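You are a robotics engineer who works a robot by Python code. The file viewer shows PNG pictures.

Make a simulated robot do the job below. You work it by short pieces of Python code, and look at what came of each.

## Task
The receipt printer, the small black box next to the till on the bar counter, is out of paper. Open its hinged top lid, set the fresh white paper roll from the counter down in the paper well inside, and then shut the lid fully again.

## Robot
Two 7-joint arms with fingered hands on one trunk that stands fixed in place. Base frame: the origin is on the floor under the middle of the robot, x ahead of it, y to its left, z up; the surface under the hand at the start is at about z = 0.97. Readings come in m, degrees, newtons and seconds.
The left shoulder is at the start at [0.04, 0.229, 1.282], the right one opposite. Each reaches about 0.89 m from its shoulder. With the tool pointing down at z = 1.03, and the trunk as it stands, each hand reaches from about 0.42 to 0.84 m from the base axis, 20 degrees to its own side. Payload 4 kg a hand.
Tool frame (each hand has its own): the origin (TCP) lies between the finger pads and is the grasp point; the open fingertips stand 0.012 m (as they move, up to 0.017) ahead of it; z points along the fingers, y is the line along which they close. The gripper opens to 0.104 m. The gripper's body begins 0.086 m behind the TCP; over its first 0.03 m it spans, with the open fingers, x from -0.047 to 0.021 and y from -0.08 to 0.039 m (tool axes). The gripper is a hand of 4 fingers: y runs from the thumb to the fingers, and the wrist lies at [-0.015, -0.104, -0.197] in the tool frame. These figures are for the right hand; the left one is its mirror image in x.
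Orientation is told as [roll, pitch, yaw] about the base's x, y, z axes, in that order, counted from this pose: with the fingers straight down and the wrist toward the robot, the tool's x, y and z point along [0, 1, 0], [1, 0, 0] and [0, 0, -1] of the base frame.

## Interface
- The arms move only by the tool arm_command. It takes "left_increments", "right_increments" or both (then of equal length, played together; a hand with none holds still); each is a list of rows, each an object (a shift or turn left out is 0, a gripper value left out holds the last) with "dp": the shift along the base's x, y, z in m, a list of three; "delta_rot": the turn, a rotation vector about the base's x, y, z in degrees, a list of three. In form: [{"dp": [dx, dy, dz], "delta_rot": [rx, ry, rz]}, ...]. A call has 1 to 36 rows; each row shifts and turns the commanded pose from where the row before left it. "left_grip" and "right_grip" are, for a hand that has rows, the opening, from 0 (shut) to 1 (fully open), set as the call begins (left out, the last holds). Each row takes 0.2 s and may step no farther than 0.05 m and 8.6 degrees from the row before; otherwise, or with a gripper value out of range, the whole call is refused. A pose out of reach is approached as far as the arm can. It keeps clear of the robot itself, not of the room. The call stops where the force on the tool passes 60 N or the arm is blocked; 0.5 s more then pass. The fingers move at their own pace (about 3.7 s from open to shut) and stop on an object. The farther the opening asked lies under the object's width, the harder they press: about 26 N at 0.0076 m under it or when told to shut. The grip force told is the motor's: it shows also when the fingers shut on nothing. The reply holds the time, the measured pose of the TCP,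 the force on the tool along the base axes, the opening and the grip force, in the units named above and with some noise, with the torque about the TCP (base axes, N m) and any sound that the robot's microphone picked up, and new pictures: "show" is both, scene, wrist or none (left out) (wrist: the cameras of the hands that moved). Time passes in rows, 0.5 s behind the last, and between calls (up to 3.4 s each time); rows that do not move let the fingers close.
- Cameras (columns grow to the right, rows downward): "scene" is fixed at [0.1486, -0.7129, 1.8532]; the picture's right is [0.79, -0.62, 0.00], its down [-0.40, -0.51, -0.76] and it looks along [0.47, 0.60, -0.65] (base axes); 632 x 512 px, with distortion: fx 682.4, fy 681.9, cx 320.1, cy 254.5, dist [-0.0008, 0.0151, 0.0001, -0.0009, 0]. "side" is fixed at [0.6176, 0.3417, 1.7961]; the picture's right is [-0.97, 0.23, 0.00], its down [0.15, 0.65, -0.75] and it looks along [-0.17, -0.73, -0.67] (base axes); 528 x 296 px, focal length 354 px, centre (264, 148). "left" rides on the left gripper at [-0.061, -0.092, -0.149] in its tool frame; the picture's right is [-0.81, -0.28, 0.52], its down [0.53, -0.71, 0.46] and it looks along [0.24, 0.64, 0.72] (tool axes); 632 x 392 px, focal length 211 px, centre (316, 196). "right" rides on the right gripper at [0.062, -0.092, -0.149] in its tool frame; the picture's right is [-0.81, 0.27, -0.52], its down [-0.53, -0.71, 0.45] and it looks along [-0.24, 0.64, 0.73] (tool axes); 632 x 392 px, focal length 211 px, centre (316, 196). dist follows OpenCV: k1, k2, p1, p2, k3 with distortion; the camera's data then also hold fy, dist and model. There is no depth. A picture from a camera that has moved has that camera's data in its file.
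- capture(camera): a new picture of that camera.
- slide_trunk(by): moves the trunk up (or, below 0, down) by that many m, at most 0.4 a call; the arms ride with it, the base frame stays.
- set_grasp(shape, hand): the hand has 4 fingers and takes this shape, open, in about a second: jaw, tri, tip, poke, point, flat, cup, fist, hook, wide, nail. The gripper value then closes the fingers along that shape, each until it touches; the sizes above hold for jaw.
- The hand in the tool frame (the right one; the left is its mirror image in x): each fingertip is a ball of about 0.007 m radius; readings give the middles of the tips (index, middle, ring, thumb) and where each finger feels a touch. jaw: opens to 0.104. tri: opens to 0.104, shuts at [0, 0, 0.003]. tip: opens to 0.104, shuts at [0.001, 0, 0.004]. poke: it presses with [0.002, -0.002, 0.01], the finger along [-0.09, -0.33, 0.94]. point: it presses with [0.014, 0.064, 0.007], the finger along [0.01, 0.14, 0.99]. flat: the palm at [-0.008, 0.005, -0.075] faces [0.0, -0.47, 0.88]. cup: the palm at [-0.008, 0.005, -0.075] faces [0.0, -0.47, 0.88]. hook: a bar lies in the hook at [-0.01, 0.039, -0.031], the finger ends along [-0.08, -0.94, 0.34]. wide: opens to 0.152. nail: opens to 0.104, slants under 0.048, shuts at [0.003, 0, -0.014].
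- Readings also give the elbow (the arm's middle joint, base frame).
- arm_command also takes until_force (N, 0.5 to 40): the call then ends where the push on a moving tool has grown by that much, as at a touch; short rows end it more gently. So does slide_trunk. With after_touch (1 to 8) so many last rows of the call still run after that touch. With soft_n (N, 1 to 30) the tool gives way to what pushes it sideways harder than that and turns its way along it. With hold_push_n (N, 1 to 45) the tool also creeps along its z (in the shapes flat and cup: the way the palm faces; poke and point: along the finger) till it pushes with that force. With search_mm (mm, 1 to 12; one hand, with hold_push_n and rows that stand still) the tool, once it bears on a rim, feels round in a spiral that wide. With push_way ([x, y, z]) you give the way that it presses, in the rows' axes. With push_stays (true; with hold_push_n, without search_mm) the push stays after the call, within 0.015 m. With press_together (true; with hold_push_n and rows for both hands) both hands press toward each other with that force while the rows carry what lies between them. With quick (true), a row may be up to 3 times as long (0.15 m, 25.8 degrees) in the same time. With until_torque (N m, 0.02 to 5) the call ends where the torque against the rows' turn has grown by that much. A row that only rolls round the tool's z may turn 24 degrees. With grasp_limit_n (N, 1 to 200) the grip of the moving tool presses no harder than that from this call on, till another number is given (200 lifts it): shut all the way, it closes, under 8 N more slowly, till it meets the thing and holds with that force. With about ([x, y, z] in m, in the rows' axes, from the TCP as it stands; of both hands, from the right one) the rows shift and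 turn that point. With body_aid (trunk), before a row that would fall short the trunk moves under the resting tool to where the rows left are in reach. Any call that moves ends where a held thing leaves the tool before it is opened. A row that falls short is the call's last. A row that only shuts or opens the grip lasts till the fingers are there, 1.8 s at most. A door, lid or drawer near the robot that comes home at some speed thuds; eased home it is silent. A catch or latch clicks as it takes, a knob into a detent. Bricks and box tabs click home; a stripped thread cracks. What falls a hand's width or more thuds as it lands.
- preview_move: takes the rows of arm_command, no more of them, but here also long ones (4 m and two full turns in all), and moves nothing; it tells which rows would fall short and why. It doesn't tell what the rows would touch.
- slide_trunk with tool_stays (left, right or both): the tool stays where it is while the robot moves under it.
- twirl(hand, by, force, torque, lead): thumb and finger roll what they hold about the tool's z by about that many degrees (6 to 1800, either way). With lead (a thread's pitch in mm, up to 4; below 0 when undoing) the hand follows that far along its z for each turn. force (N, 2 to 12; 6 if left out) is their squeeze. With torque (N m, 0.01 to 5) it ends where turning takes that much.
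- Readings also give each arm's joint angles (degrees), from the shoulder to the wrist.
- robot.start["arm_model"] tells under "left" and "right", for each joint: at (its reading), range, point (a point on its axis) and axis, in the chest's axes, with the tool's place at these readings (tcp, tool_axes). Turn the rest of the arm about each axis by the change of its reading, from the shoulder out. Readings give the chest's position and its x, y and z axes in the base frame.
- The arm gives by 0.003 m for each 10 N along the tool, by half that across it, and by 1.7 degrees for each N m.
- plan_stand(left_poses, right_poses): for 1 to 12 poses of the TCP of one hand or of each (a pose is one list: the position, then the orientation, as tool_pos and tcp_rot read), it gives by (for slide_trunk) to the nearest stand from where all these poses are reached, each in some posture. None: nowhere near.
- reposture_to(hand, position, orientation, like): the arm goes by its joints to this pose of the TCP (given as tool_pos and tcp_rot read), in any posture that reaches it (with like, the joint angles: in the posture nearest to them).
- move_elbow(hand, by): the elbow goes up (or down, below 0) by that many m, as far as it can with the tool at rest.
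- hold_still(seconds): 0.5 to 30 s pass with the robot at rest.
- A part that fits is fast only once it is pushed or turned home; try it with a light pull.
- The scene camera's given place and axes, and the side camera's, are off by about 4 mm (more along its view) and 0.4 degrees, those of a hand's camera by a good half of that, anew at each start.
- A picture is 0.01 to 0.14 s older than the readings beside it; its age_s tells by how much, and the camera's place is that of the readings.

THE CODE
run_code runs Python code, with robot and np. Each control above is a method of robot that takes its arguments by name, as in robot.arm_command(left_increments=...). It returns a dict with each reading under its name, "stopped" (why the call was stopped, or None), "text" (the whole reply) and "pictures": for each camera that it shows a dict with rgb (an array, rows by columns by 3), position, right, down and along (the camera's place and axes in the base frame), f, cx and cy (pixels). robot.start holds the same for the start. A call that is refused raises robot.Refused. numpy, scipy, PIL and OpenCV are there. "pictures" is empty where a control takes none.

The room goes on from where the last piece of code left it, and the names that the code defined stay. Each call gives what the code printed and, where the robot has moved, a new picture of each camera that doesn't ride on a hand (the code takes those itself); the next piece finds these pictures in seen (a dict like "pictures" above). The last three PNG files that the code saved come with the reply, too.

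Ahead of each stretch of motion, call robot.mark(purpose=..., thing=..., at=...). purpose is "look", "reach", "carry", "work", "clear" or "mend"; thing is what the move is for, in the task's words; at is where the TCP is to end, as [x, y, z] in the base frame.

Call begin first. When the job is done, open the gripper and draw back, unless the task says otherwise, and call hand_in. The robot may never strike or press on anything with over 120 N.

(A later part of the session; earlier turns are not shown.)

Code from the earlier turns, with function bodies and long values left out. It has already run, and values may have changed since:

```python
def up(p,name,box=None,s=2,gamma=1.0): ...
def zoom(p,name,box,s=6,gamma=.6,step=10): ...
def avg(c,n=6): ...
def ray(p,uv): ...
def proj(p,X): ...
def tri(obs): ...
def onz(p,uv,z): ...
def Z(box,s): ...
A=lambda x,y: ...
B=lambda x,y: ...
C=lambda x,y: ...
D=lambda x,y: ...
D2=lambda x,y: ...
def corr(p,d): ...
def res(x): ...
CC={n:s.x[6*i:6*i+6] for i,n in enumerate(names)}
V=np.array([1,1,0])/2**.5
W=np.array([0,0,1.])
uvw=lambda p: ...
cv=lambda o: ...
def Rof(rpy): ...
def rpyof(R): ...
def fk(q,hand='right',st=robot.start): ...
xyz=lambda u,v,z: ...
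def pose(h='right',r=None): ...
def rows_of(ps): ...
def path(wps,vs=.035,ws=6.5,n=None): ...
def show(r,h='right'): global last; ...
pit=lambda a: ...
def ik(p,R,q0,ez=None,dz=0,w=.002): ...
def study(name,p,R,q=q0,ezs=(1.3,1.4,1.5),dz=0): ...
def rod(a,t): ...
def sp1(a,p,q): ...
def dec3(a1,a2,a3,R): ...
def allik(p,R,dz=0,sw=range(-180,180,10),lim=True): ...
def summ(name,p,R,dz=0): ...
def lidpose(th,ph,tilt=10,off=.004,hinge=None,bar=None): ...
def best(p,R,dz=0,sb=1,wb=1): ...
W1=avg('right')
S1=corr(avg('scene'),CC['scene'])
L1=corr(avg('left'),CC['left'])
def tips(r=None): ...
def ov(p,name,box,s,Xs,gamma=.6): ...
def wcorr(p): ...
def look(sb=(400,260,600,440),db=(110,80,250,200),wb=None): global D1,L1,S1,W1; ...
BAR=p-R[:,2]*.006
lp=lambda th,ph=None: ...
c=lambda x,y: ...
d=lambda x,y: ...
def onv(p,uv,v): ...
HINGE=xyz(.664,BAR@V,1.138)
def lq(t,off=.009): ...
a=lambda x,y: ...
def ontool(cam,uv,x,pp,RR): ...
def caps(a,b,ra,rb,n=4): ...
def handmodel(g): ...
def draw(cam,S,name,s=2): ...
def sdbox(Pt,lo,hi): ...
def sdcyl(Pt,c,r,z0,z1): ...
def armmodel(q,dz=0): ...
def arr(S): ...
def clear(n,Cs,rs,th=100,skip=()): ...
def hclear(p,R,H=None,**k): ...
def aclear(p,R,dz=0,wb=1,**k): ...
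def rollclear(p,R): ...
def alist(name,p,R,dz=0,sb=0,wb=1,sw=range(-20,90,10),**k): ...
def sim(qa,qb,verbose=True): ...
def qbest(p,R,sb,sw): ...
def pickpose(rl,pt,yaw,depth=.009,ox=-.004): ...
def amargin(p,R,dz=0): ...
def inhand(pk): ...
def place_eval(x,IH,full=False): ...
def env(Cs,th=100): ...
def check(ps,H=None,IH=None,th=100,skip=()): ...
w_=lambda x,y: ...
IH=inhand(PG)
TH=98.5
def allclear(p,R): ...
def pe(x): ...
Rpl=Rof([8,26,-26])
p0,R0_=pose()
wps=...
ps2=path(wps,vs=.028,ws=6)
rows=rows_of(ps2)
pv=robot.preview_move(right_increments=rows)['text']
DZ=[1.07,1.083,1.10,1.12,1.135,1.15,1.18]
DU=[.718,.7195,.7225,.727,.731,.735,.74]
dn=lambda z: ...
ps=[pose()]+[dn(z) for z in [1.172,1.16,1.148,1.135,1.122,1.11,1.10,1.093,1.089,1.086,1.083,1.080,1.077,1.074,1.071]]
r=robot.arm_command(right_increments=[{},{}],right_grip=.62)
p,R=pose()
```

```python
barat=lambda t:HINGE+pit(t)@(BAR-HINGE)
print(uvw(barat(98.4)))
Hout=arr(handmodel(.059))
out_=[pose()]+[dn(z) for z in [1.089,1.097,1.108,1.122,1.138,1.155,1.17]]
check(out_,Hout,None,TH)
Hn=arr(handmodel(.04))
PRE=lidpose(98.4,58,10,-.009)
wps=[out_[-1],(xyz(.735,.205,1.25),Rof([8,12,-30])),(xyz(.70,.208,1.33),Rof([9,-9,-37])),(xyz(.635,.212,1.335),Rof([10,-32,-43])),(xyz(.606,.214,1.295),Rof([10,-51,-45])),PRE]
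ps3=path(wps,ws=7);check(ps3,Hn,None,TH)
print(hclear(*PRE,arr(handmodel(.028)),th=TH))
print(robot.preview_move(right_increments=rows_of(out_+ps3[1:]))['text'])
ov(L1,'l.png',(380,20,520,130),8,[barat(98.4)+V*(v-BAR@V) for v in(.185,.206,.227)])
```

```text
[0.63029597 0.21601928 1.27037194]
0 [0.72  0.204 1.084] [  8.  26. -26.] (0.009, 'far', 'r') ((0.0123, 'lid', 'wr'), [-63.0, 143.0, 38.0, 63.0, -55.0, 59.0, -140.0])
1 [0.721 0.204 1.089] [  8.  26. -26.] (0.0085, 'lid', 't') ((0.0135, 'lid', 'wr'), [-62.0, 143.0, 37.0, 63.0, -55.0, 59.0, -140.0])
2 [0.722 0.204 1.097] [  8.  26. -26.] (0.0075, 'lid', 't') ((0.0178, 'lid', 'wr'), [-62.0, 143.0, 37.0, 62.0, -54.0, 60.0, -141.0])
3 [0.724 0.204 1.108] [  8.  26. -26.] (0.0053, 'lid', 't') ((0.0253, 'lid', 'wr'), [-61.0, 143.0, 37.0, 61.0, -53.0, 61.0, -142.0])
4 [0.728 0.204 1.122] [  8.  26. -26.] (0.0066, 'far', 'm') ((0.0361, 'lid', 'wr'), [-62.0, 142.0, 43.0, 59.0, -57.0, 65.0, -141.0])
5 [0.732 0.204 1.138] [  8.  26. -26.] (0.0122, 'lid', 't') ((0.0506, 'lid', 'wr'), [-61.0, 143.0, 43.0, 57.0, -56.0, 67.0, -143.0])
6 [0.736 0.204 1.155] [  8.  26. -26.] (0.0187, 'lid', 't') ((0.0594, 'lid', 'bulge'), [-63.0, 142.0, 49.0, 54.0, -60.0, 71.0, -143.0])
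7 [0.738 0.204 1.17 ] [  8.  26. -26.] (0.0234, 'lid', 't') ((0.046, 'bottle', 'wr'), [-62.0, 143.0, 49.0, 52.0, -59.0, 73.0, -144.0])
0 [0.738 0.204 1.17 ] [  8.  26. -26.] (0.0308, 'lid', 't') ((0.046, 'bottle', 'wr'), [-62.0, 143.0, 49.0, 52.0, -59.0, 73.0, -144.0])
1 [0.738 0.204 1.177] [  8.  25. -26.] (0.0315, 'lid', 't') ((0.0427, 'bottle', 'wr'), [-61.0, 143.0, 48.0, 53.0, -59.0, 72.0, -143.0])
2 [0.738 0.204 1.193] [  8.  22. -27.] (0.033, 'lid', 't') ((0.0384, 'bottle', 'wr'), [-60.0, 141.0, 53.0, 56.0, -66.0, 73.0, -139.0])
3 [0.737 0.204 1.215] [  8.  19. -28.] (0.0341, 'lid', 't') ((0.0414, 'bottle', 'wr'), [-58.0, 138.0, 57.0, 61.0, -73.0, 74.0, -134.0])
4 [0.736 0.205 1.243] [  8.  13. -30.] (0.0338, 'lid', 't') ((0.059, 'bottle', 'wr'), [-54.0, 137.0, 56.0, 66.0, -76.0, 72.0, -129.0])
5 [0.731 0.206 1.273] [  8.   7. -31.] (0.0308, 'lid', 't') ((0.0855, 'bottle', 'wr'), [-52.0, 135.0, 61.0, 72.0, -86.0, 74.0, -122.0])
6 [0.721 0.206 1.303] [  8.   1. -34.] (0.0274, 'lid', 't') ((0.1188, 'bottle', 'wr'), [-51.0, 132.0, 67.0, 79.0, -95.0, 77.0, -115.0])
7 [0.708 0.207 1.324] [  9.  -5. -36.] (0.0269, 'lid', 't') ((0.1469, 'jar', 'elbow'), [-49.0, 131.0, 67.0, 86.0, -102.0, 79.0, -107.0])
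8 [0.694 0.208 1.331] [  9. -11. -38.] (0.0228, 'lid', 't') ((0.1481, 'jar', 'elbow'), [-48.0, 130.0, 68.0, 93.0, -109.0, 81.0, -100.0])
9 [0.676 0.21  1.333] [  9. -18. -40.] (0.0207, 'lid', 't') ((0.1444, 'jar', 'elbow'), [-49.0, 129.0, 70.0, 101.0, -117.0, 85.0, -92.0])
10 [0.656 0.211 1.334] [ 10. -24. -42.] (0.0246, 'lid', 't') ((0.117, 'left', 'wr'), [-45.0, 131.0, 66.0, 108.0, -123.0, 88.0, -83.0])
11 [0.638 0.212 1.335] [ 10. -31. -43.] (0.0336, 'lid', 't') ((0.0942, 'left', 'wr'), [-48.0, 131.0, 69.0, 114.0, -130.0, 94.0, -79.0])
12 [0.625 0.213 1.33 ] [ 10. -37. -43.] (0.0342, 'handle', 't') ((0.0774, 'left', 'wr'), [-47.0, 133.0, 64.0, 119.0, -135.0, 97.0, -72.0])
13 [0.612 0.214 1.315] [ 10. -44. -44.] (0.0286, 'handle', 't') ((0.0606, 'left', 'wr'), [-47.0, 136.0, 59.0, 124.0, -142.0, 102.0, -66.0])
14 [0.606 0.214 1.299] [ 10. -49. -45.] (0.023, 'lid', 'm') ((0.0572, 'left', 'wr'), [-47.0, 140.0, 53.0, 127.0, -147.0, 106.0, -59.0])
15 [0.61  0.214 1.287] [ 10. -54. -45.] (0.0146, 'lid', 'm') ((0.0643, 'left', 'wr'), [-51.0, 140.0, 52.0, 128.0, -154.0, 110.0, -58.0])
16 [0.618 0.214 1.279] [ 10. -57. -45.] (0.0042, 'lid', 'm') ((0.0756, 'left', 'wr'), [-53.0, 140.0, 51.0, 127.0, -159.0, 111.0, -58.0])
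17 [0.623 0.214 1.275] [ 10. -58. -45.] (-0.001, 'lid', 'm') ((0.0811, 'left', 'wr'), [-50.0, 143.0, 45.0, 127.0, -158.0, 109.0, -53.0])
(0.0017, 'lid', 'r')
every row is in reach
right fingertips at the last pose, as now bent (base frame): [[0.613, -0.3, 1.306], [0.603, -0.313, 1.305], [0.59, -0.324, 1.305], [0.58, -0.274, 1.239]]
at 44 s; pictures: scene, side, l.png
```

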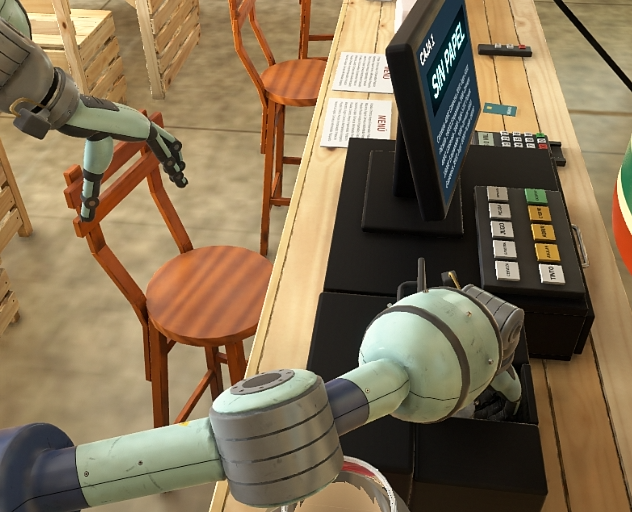

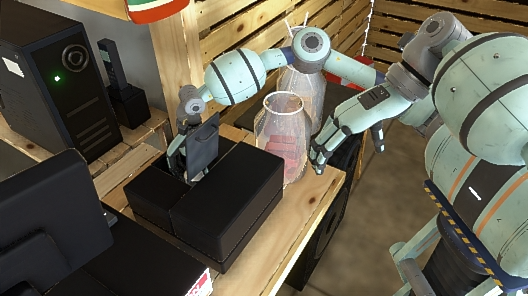

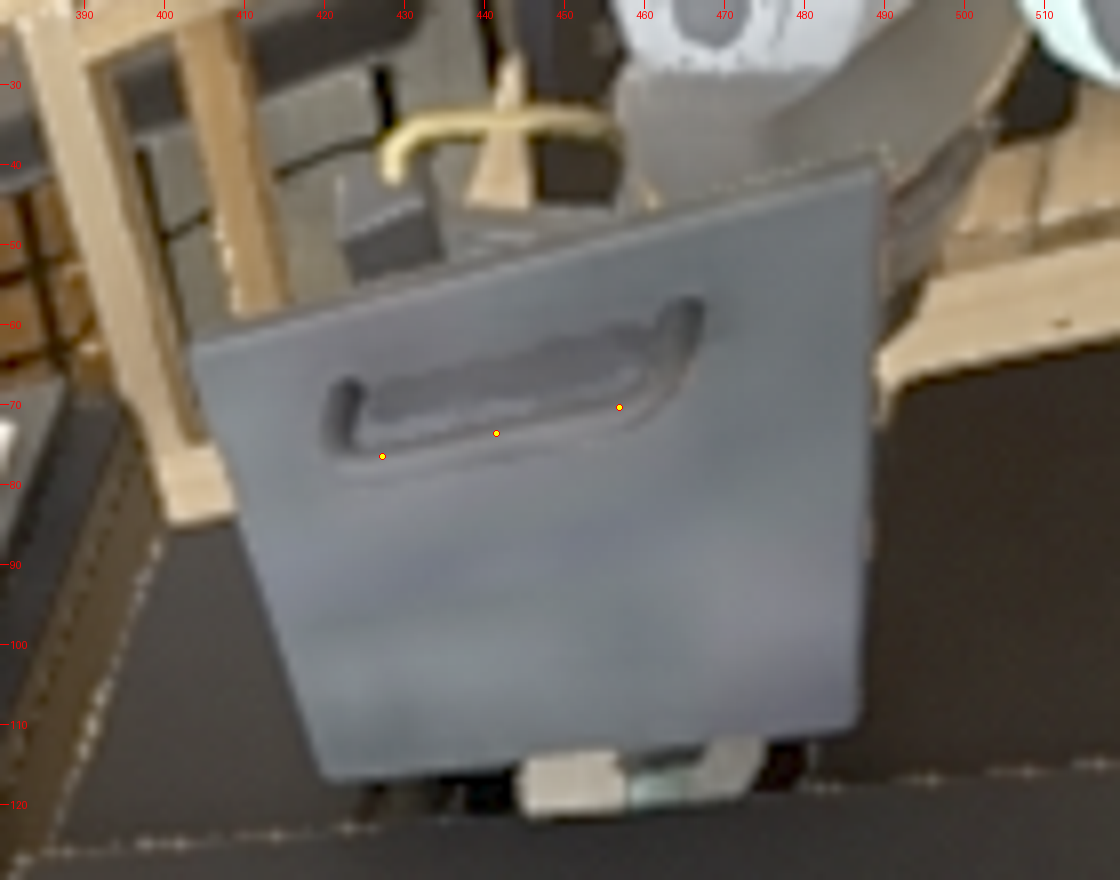

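```python
r=robot.arm_command(right_increments=rows_of(out_),right_grip=.54);show(r)
Win=wcorr(avg('right',3));Sin=corr(avg('scene',3),CC['scene'])
if r['stopped'] is None and np.linalg.norm(r['right_force'])<3:
    BAR=BAR+V*.001;HINGE=HINGE+V*.001
    PRE=lidpose(98.4,59,10,-.009)
    wps=[pose(),(xyz(.736,.205,1.25),Rof([8,12,-30])),(xyz(.70,.208,1.332),Rof([9,-9,-37])),(xyz(.635,.212,1.335),Rof([10,-32,-43])),(xyz(.607,.215,1.295),Rof([10,-52,-45])),PRE]
    ps3=path(wps,ws=7)
    robot.mark(purpose='reach',thing='printer lid handle',at=lidpose(98,59,10,.005)[0].tolist())
    r=robot.arm_command(right_increments=rows_of(ps3),right_grip=.22);show(r);print(uvw(PRE[0]))
look(sb=(340,240,560,460),db=(140,60,320,210),wb=(220,160,420,320))
zoom(Win,'l.png',(170,130,430,350),4,gamma=.5)
```

```text
stopped: None t 46.3
{'tool_pos': [0.6661, -0.3774, 1.1703], 'tcp_rot': [7.9, 25.9, -26.4], 'force': [-0.1, -0.4, 0.2], 'wrist_torque': [0.05, 0.0, -0.01], 'finger_gap': 0.0565, 'finger_force': 0.1, 'shape': 'jaw', 'fingertips': [[0.0057, 0.0351, 0.0037], [-0.0108, 0.0353, 0.0038], [-0.0268, 0.0341, -0.0007], [0.0005, -0.0359, 0.003]], 'joint angles': [-60.4, 143.5, 45.3, 53.0, -56.6, 71.5, -143.7], 'elbow': [0.3064, -0.4198, 1.4101], "joints allow a turn about the tool's z of": [0.0, -20.0]}
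uvw [0.7379 0.2041 1.1703] F uvw [ 0.2 -0.4  0.2]
{'trunk travel left (down, up)': [-0.487, 0.02], 'chest position': [0.0177, -0.0006, 1.2816]}
stopped: None t 50.3
{'tool_pos': [0.5922, -0.2874, 1.2744], 'tcp_rot': [10.0, -59.1, -44.8], 'force': [0.1, 0.4, 0.2], 'wrist_torque': [0.0, 0.01, -0.03], 'finger_gap': 0.0237, 'finger_force': 0.0, 'shape': 'jaw', 'fingertips': [[0.0066, 0.0185, 0.0041], [-0.0122, 0.0201, 0.0045], [-0.0263, 0.0194, 0.0004], [0.0001, -0.0197, 0.0031]], 'joint angles': [-47.5, 145.7, 40.5, 126.6, -156.6, 108.5, -48.9], 'elbow': [0.2732, -0.4072, 1.4638], "joints allow a turn about the tool's z of": [10.0, -20.0]}
uvw [0.622  0.2155 1.2744] F uvw [-0.2  0.4  0.2]
{'trunk travel left (down, up)': [-0.487, 0.02], 'chest position': [0.0176, -0.0004, 1.282]}
[0.62269866 0.21545645 1.27493686]
at 50 s; pictures: scene, side, ab.png, r.png, l.png
```

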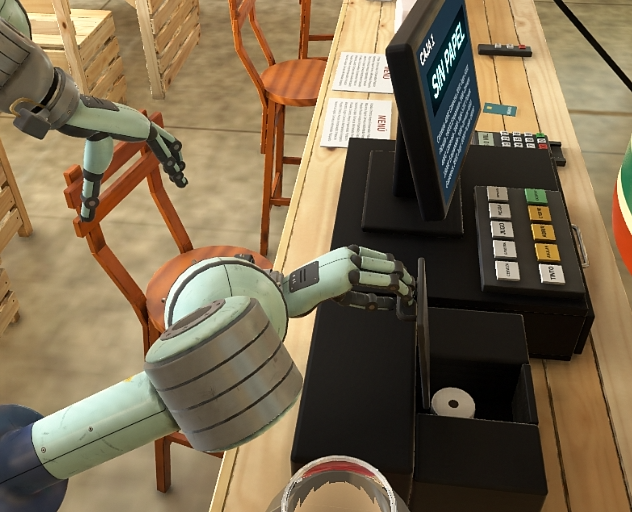

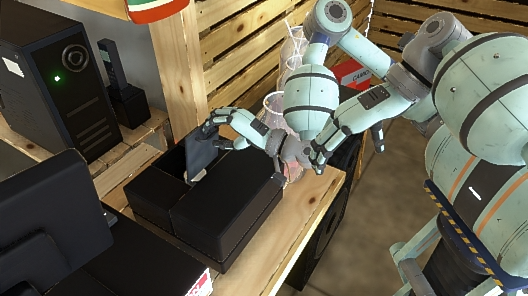

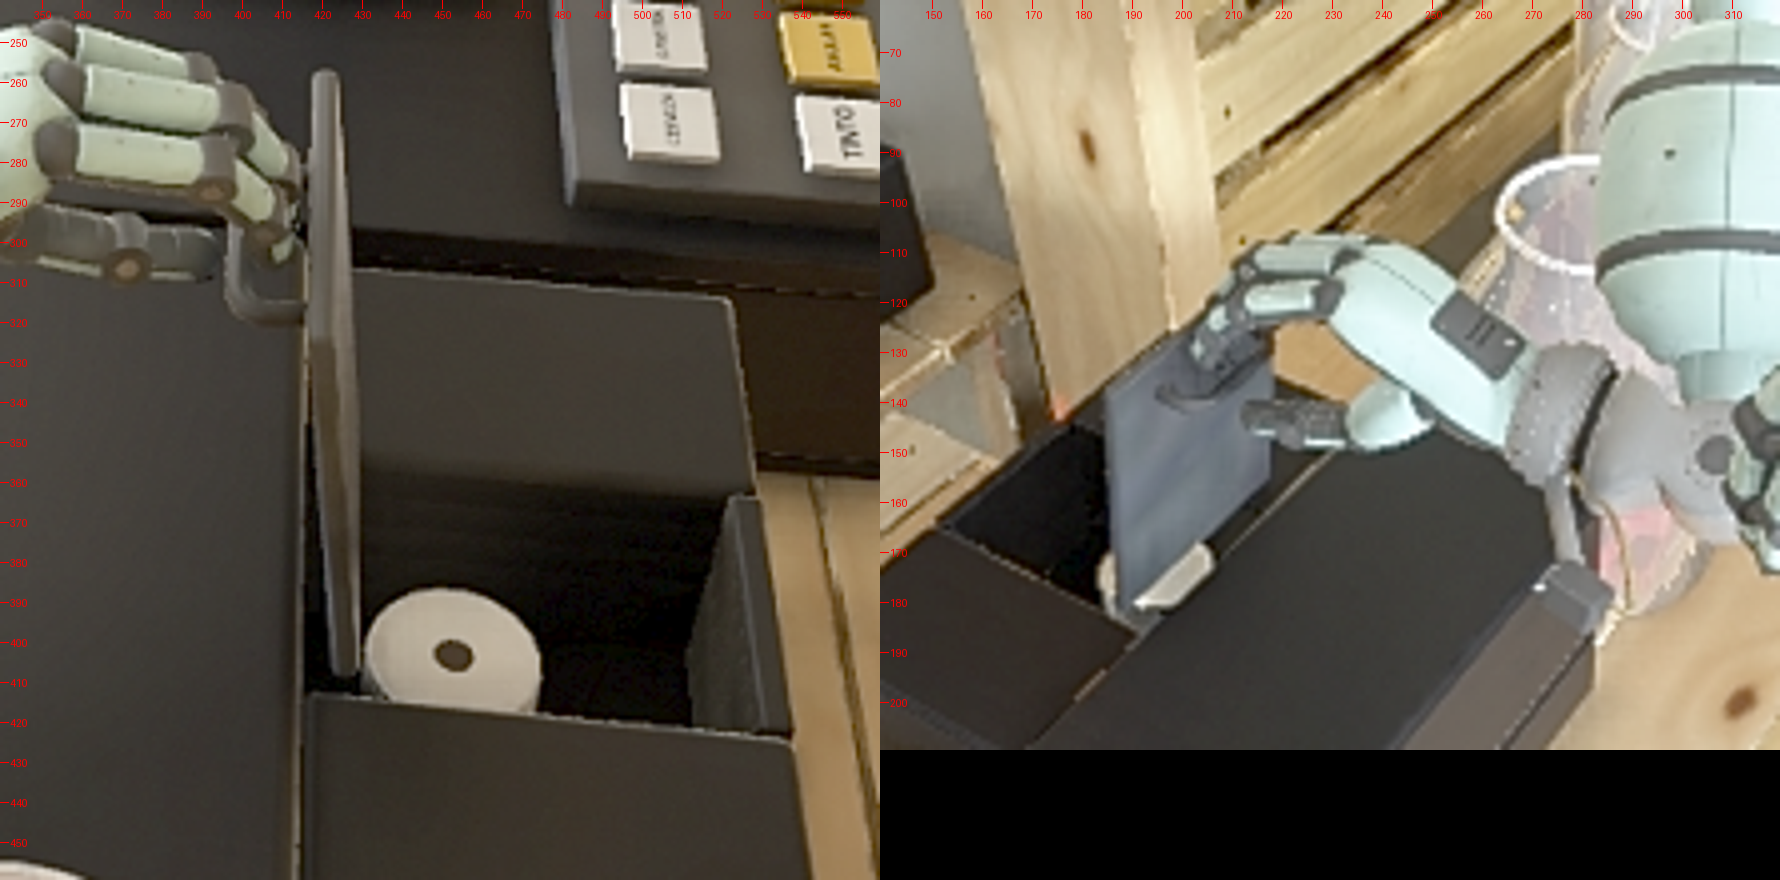

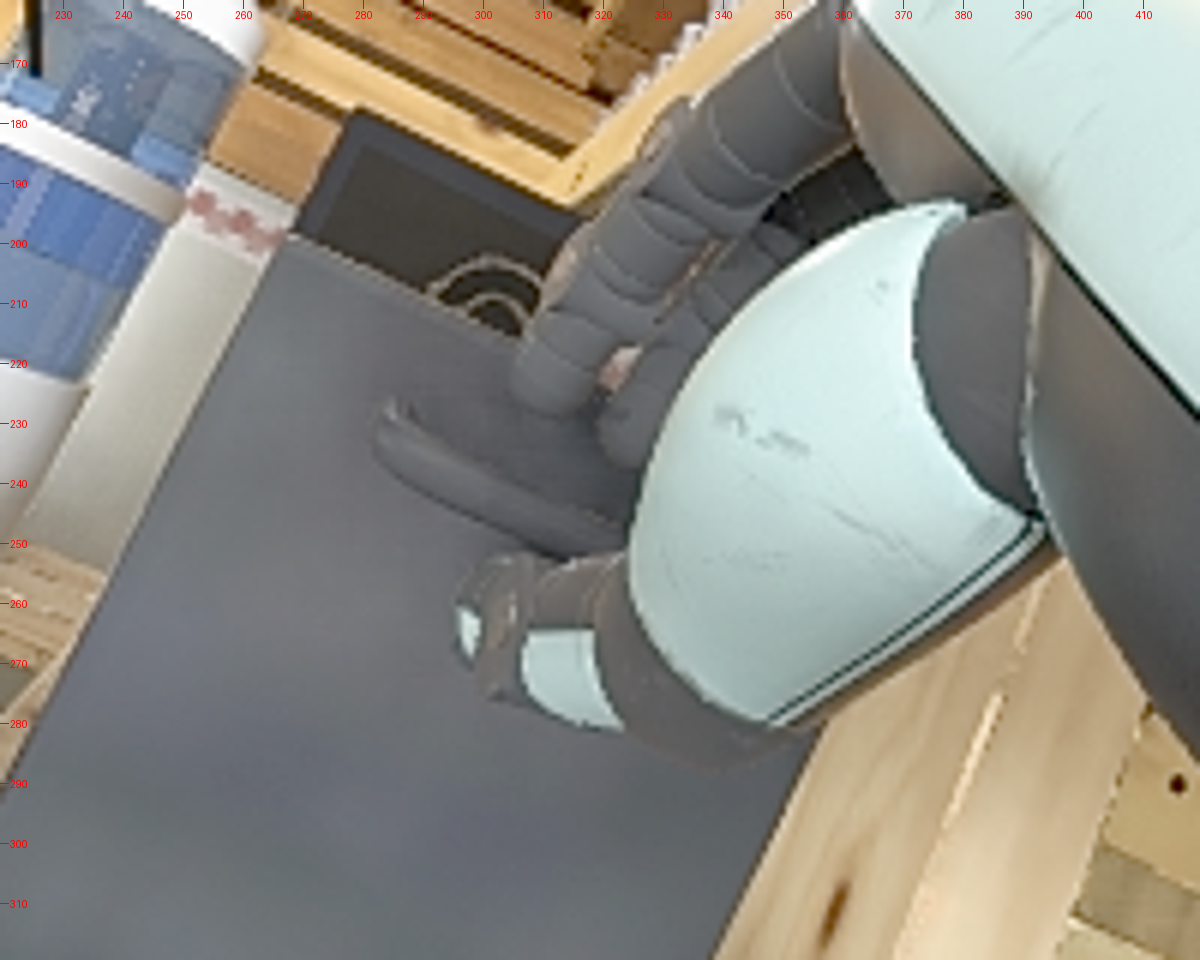

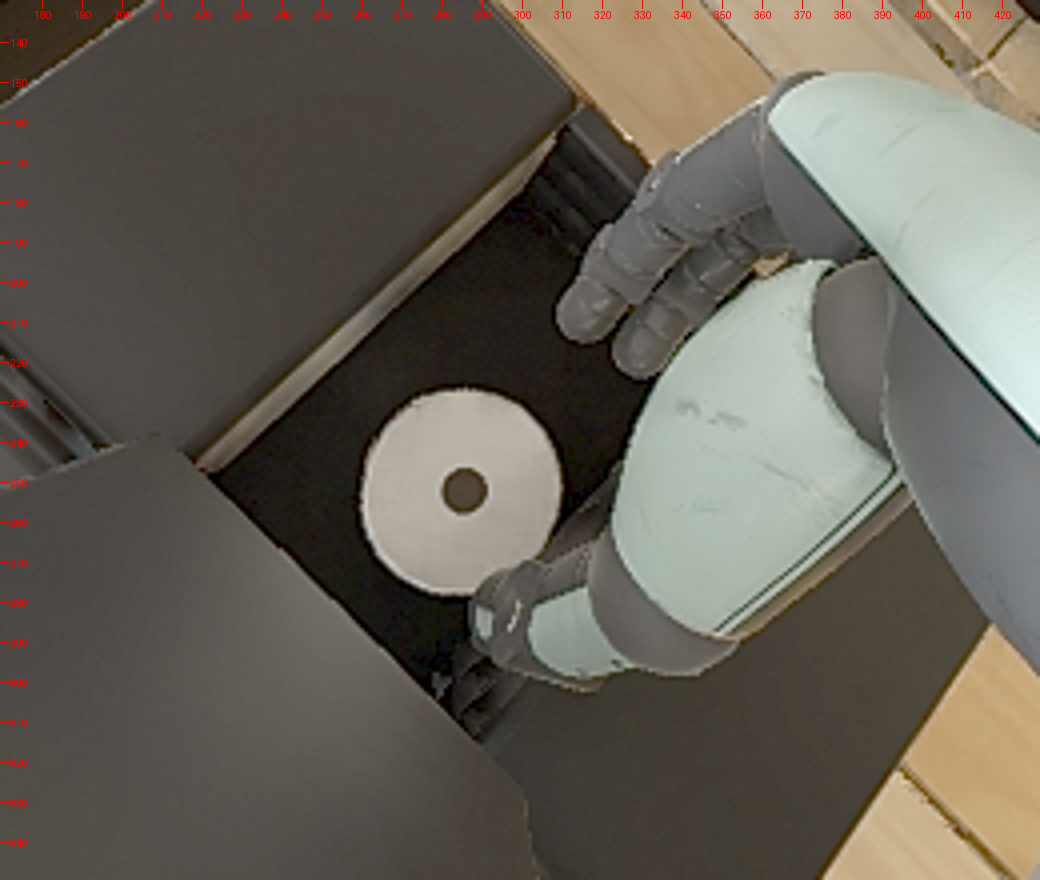

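```python
print('roll top',uvw(tri([(Win,Z((170,130),4)(464,491)),(S1,Z((340,240),4)(454,656))])[0]))
ps=[pose()]+[lidpose(98.4,59,10,o_) for o_ in (-.005,-.001,.0025,.005)]
r=robot.arm_command(right_increments=rows_of(ps)+[{}],right_grip=0,grasp_limit_n=10);show(r)
look(sb=(340,240,560,460),db=(140,60,320,210),wb=(220,160,420,320))
```

```text
roll top [0.7156863  0.19968001 1.08918211]
stopped: None t 51.8
{'tool_pos': [0.6037, -0.2943, 1.2675], 'tcp_rot': [9.8, -58.9, -45.2], 'force': [0.8, -0.4, -0.2], 'wrist_torque': [0.01, 0.01, 0.0], 'finger_gap': 0.0009, 'finger_force': 6.5, 'shape': 'jaw', 'fingertips': [[0.0061, 0.0059, 0.0038], [-0.0111, 0.0045, 0.0031], [-0.0262, 0.0049, 0.0004], [-0.0002, -0.0093, 0.0024]], 'touch': [[0.0074, 0.0027, -0.001], None, [-0.033, 0.0064, -0.0031], [0.0007, -0.0042, -0.0028]], 'joint angles': [-48.5, 145.8, 39.5, 124.5, -157.3, 107.1, -48.5], 'elbow': [0.2757, -0.4057, 1.4624], "joints allow a turn about the tool's z of": [20.0, -20.0]}
uvw [0.635  0.2188 1.2675] F uvw [ 0.8  0.3 -0.2]
{'trunk travel left (down, up)': [-0.487, 0.02], 'chest position': [0.0178, -0.0003, 1.2819]}
at 52 s; pictures: scene, side, ab.png, l.png, r.png
```

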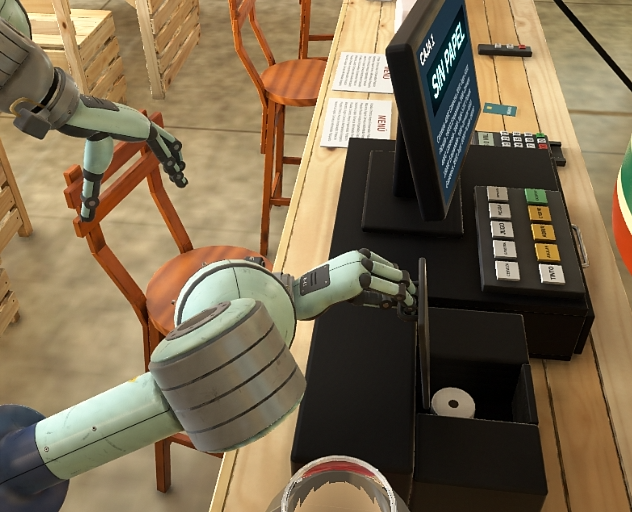

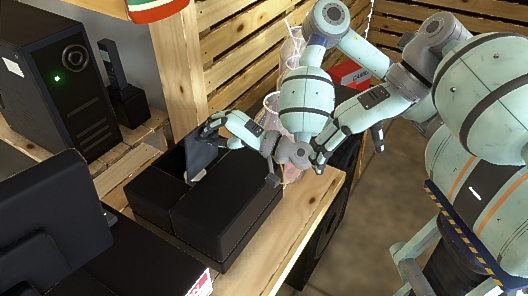

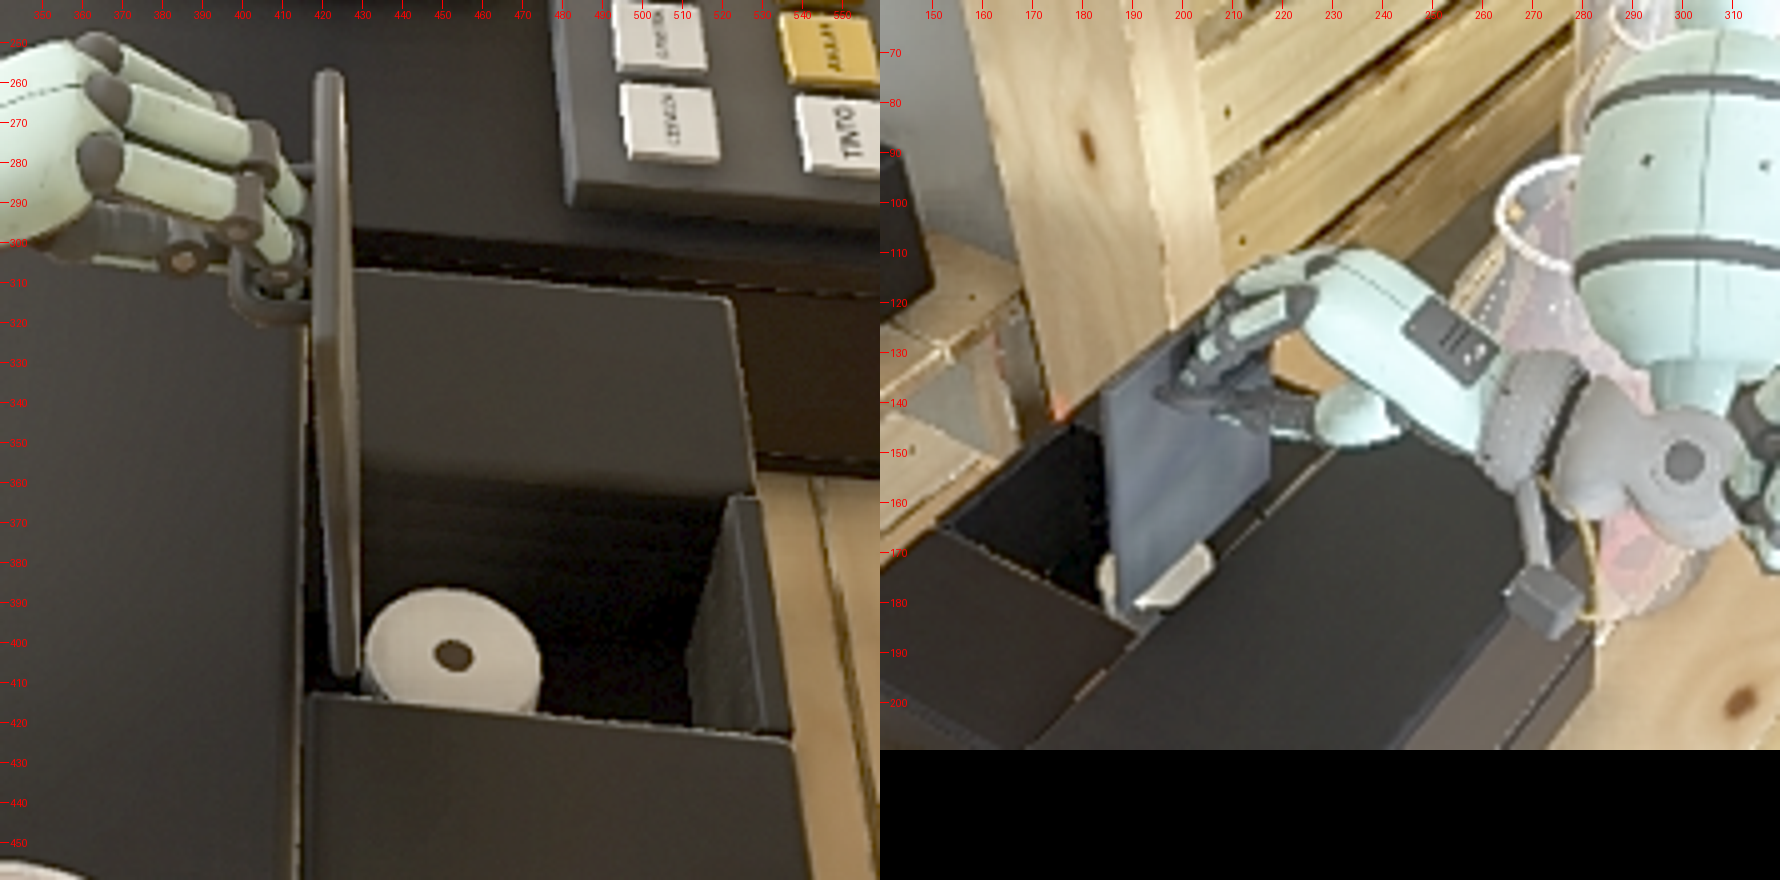

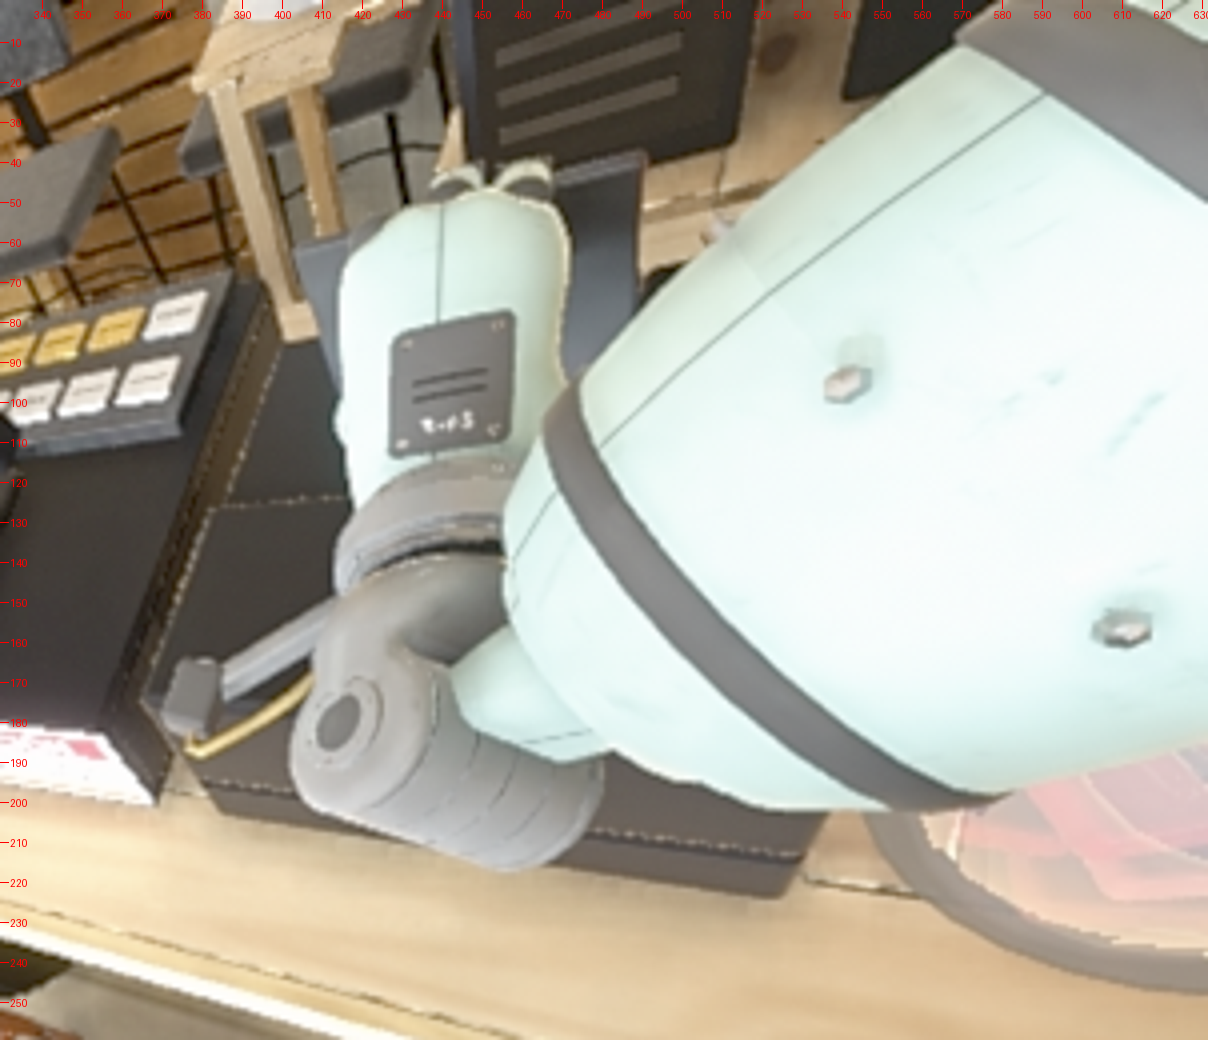

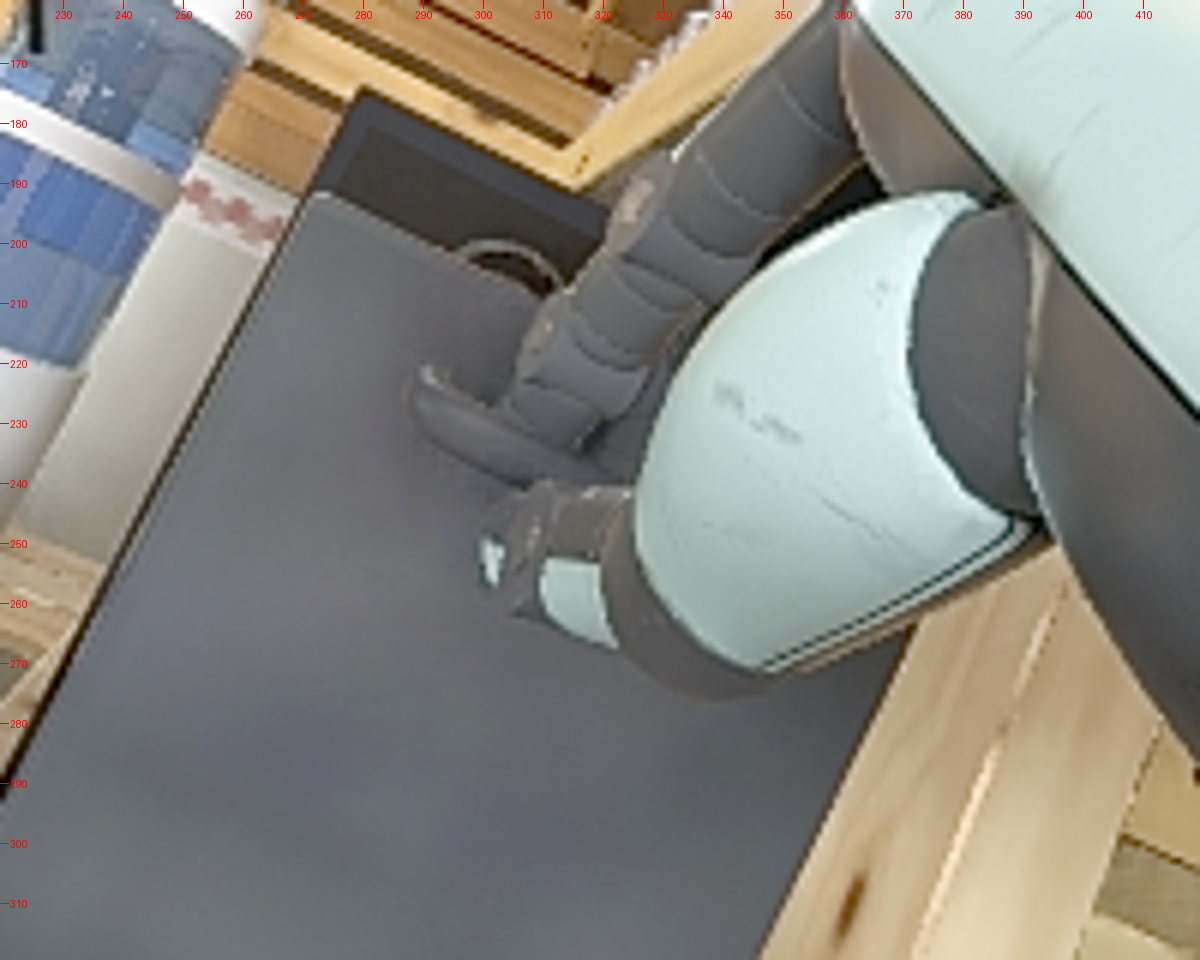

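```python
lc=lambda t:lidpose(t,t*59/98.4,10,.006)
robot.mark(purpose='work',thing='printer lid',at=(lc(0)[0]-W*.003).tolist())
ps=[pose()]+[lc(t) for t in [96,92,87,81,75,69,63,57,51,45,39,33,27,21,16,12,9,7]]
r=robot.arm_command(right_increments=rows_of(ps));show(r);print(uvw(ps[-1][0]))
if r['stopped'] is None and np.linalg.norm(r['right_force'])<8:
    ps=[pose()]+[lc(t) for t in [5,3.3,2,1,0]]+[(lc(0)[0]-W*.0015*i,lc(0)[1]) for i in range(1,8)]
    r=robot.arm_command(right_increments=rows_of(ps),until_force=6);show(r);print(r['text'][-400:])
look(sb=(400,280,600,460),db=(120,80,260,210),wb=(200,160,420,340))
```

```text
stopped: None t 55.8
{'tool_pos': [0.7189, -0.4091, 1.1623], 'tcp_rot': [10.7, -4.5, -44.7], 'force': [-1.9, 3.1, 0.1], 'wrist_torque': [-0.01, -0.01, -0.01], 'finger_gap': 0.0002, 'finger_force': 9.6, 'shape': 'jaw', 'fingertips': [[0.0061, 0.0048, 0.0046], [-0.0109, 0.001, 0.0029], [-0.0274, 0.0028, -0.0014], [0.0003, -0.0074, 0.0017]], 'touch': [[0.0062, 0.0017, -0.0012], None, None, [0.0011, -0.003, -0.0044]], 'joint angles': [-59.1, 136.7, 48.7, 74.9, -104.0, 56.7, -94.8], 'elbow': [0.2814, -0.4481, 1.4019], "joints allow a turn about the tool's z of": [20.0, -50.0]}
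uvw [0.7976 0.2191 1.1623] F uvw [-3.5  0.8  0.1]
{'trunk travel left (down, up)': [-0.487, 0.02], 'chest position': [0.0173, 0.0001, 1.2811]}
[0.79758835 0.21806117 1.16256684]
stopped: stopped in row 12 (right hand): the force on the tool changed by as much as was asked; the commanded pose now lies on the row's line, as far along as the tool got t 59.0
{'tool_pos': [0.7192, -0.4122, 1.1412], 'tcp_rot': [10.0, -0.3, -45.4], 'force': [-0.5, 2.3, 1.0], 'wrist_torque': [-0.06, 0.01, -0.01], 'finger_gap': 0.0002, 'finger_force': 9.7, 'shape': 'jaw', 'fingertips': [[0.005, 0.0044, 0.0027], [-0.0114, 0.0009, 0.0012], [-0.0262, 0.0008, -0.0015], [-0.0001, -0.0061, 0.0014]], 'touch': [None, [-0.0121, -0.0019, 0.0071], [-0.0306, 0.0019, -0.0067], [-0.0001, -0.0032, -0.0026]], 'joint angles': [-62.0, 137.9, 49.1, 70.4, -98.6, 56.4, -98.7], 'elbow': [0.2876, -0.4431, 1.3935], "joints allow a turn about the tool's z of": [10.0, -40.0]}
uvw [0.8    0.2171 1.1412] F uvw [-2.   1.3  1. ]
{'trunk travel left (down, up)': [-0.487, 0.02], 'chest position': [0.0174, 0.0001, 1.2811], 'heard': 'click', 'stopped in row 12 (right hand)': "the force on the tool changed by as much as was asked; the commanded pose now lies on the row's line, as far along as the tool got"}
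ints allow a turn about the tool's z of: [10.0, -40.0]
trunk travel left (down, up): [-0.487, 0.02]
chest position: [0.0174, 0.0001, 1.2811]
chest axes: [[0.9999, 0.0, -0.0134], [0.0, 1.0, -0.0004], [0.0134, 0.0004, 0.9999]]
heard: click
stopped in row 12 (right hand): the force on the tool changed by as much as was asked; the commanded pose now lies on the row's line, as far along as the tool got
at 59 s; pictures: scene, side, ab.png, l.png, r.png
```

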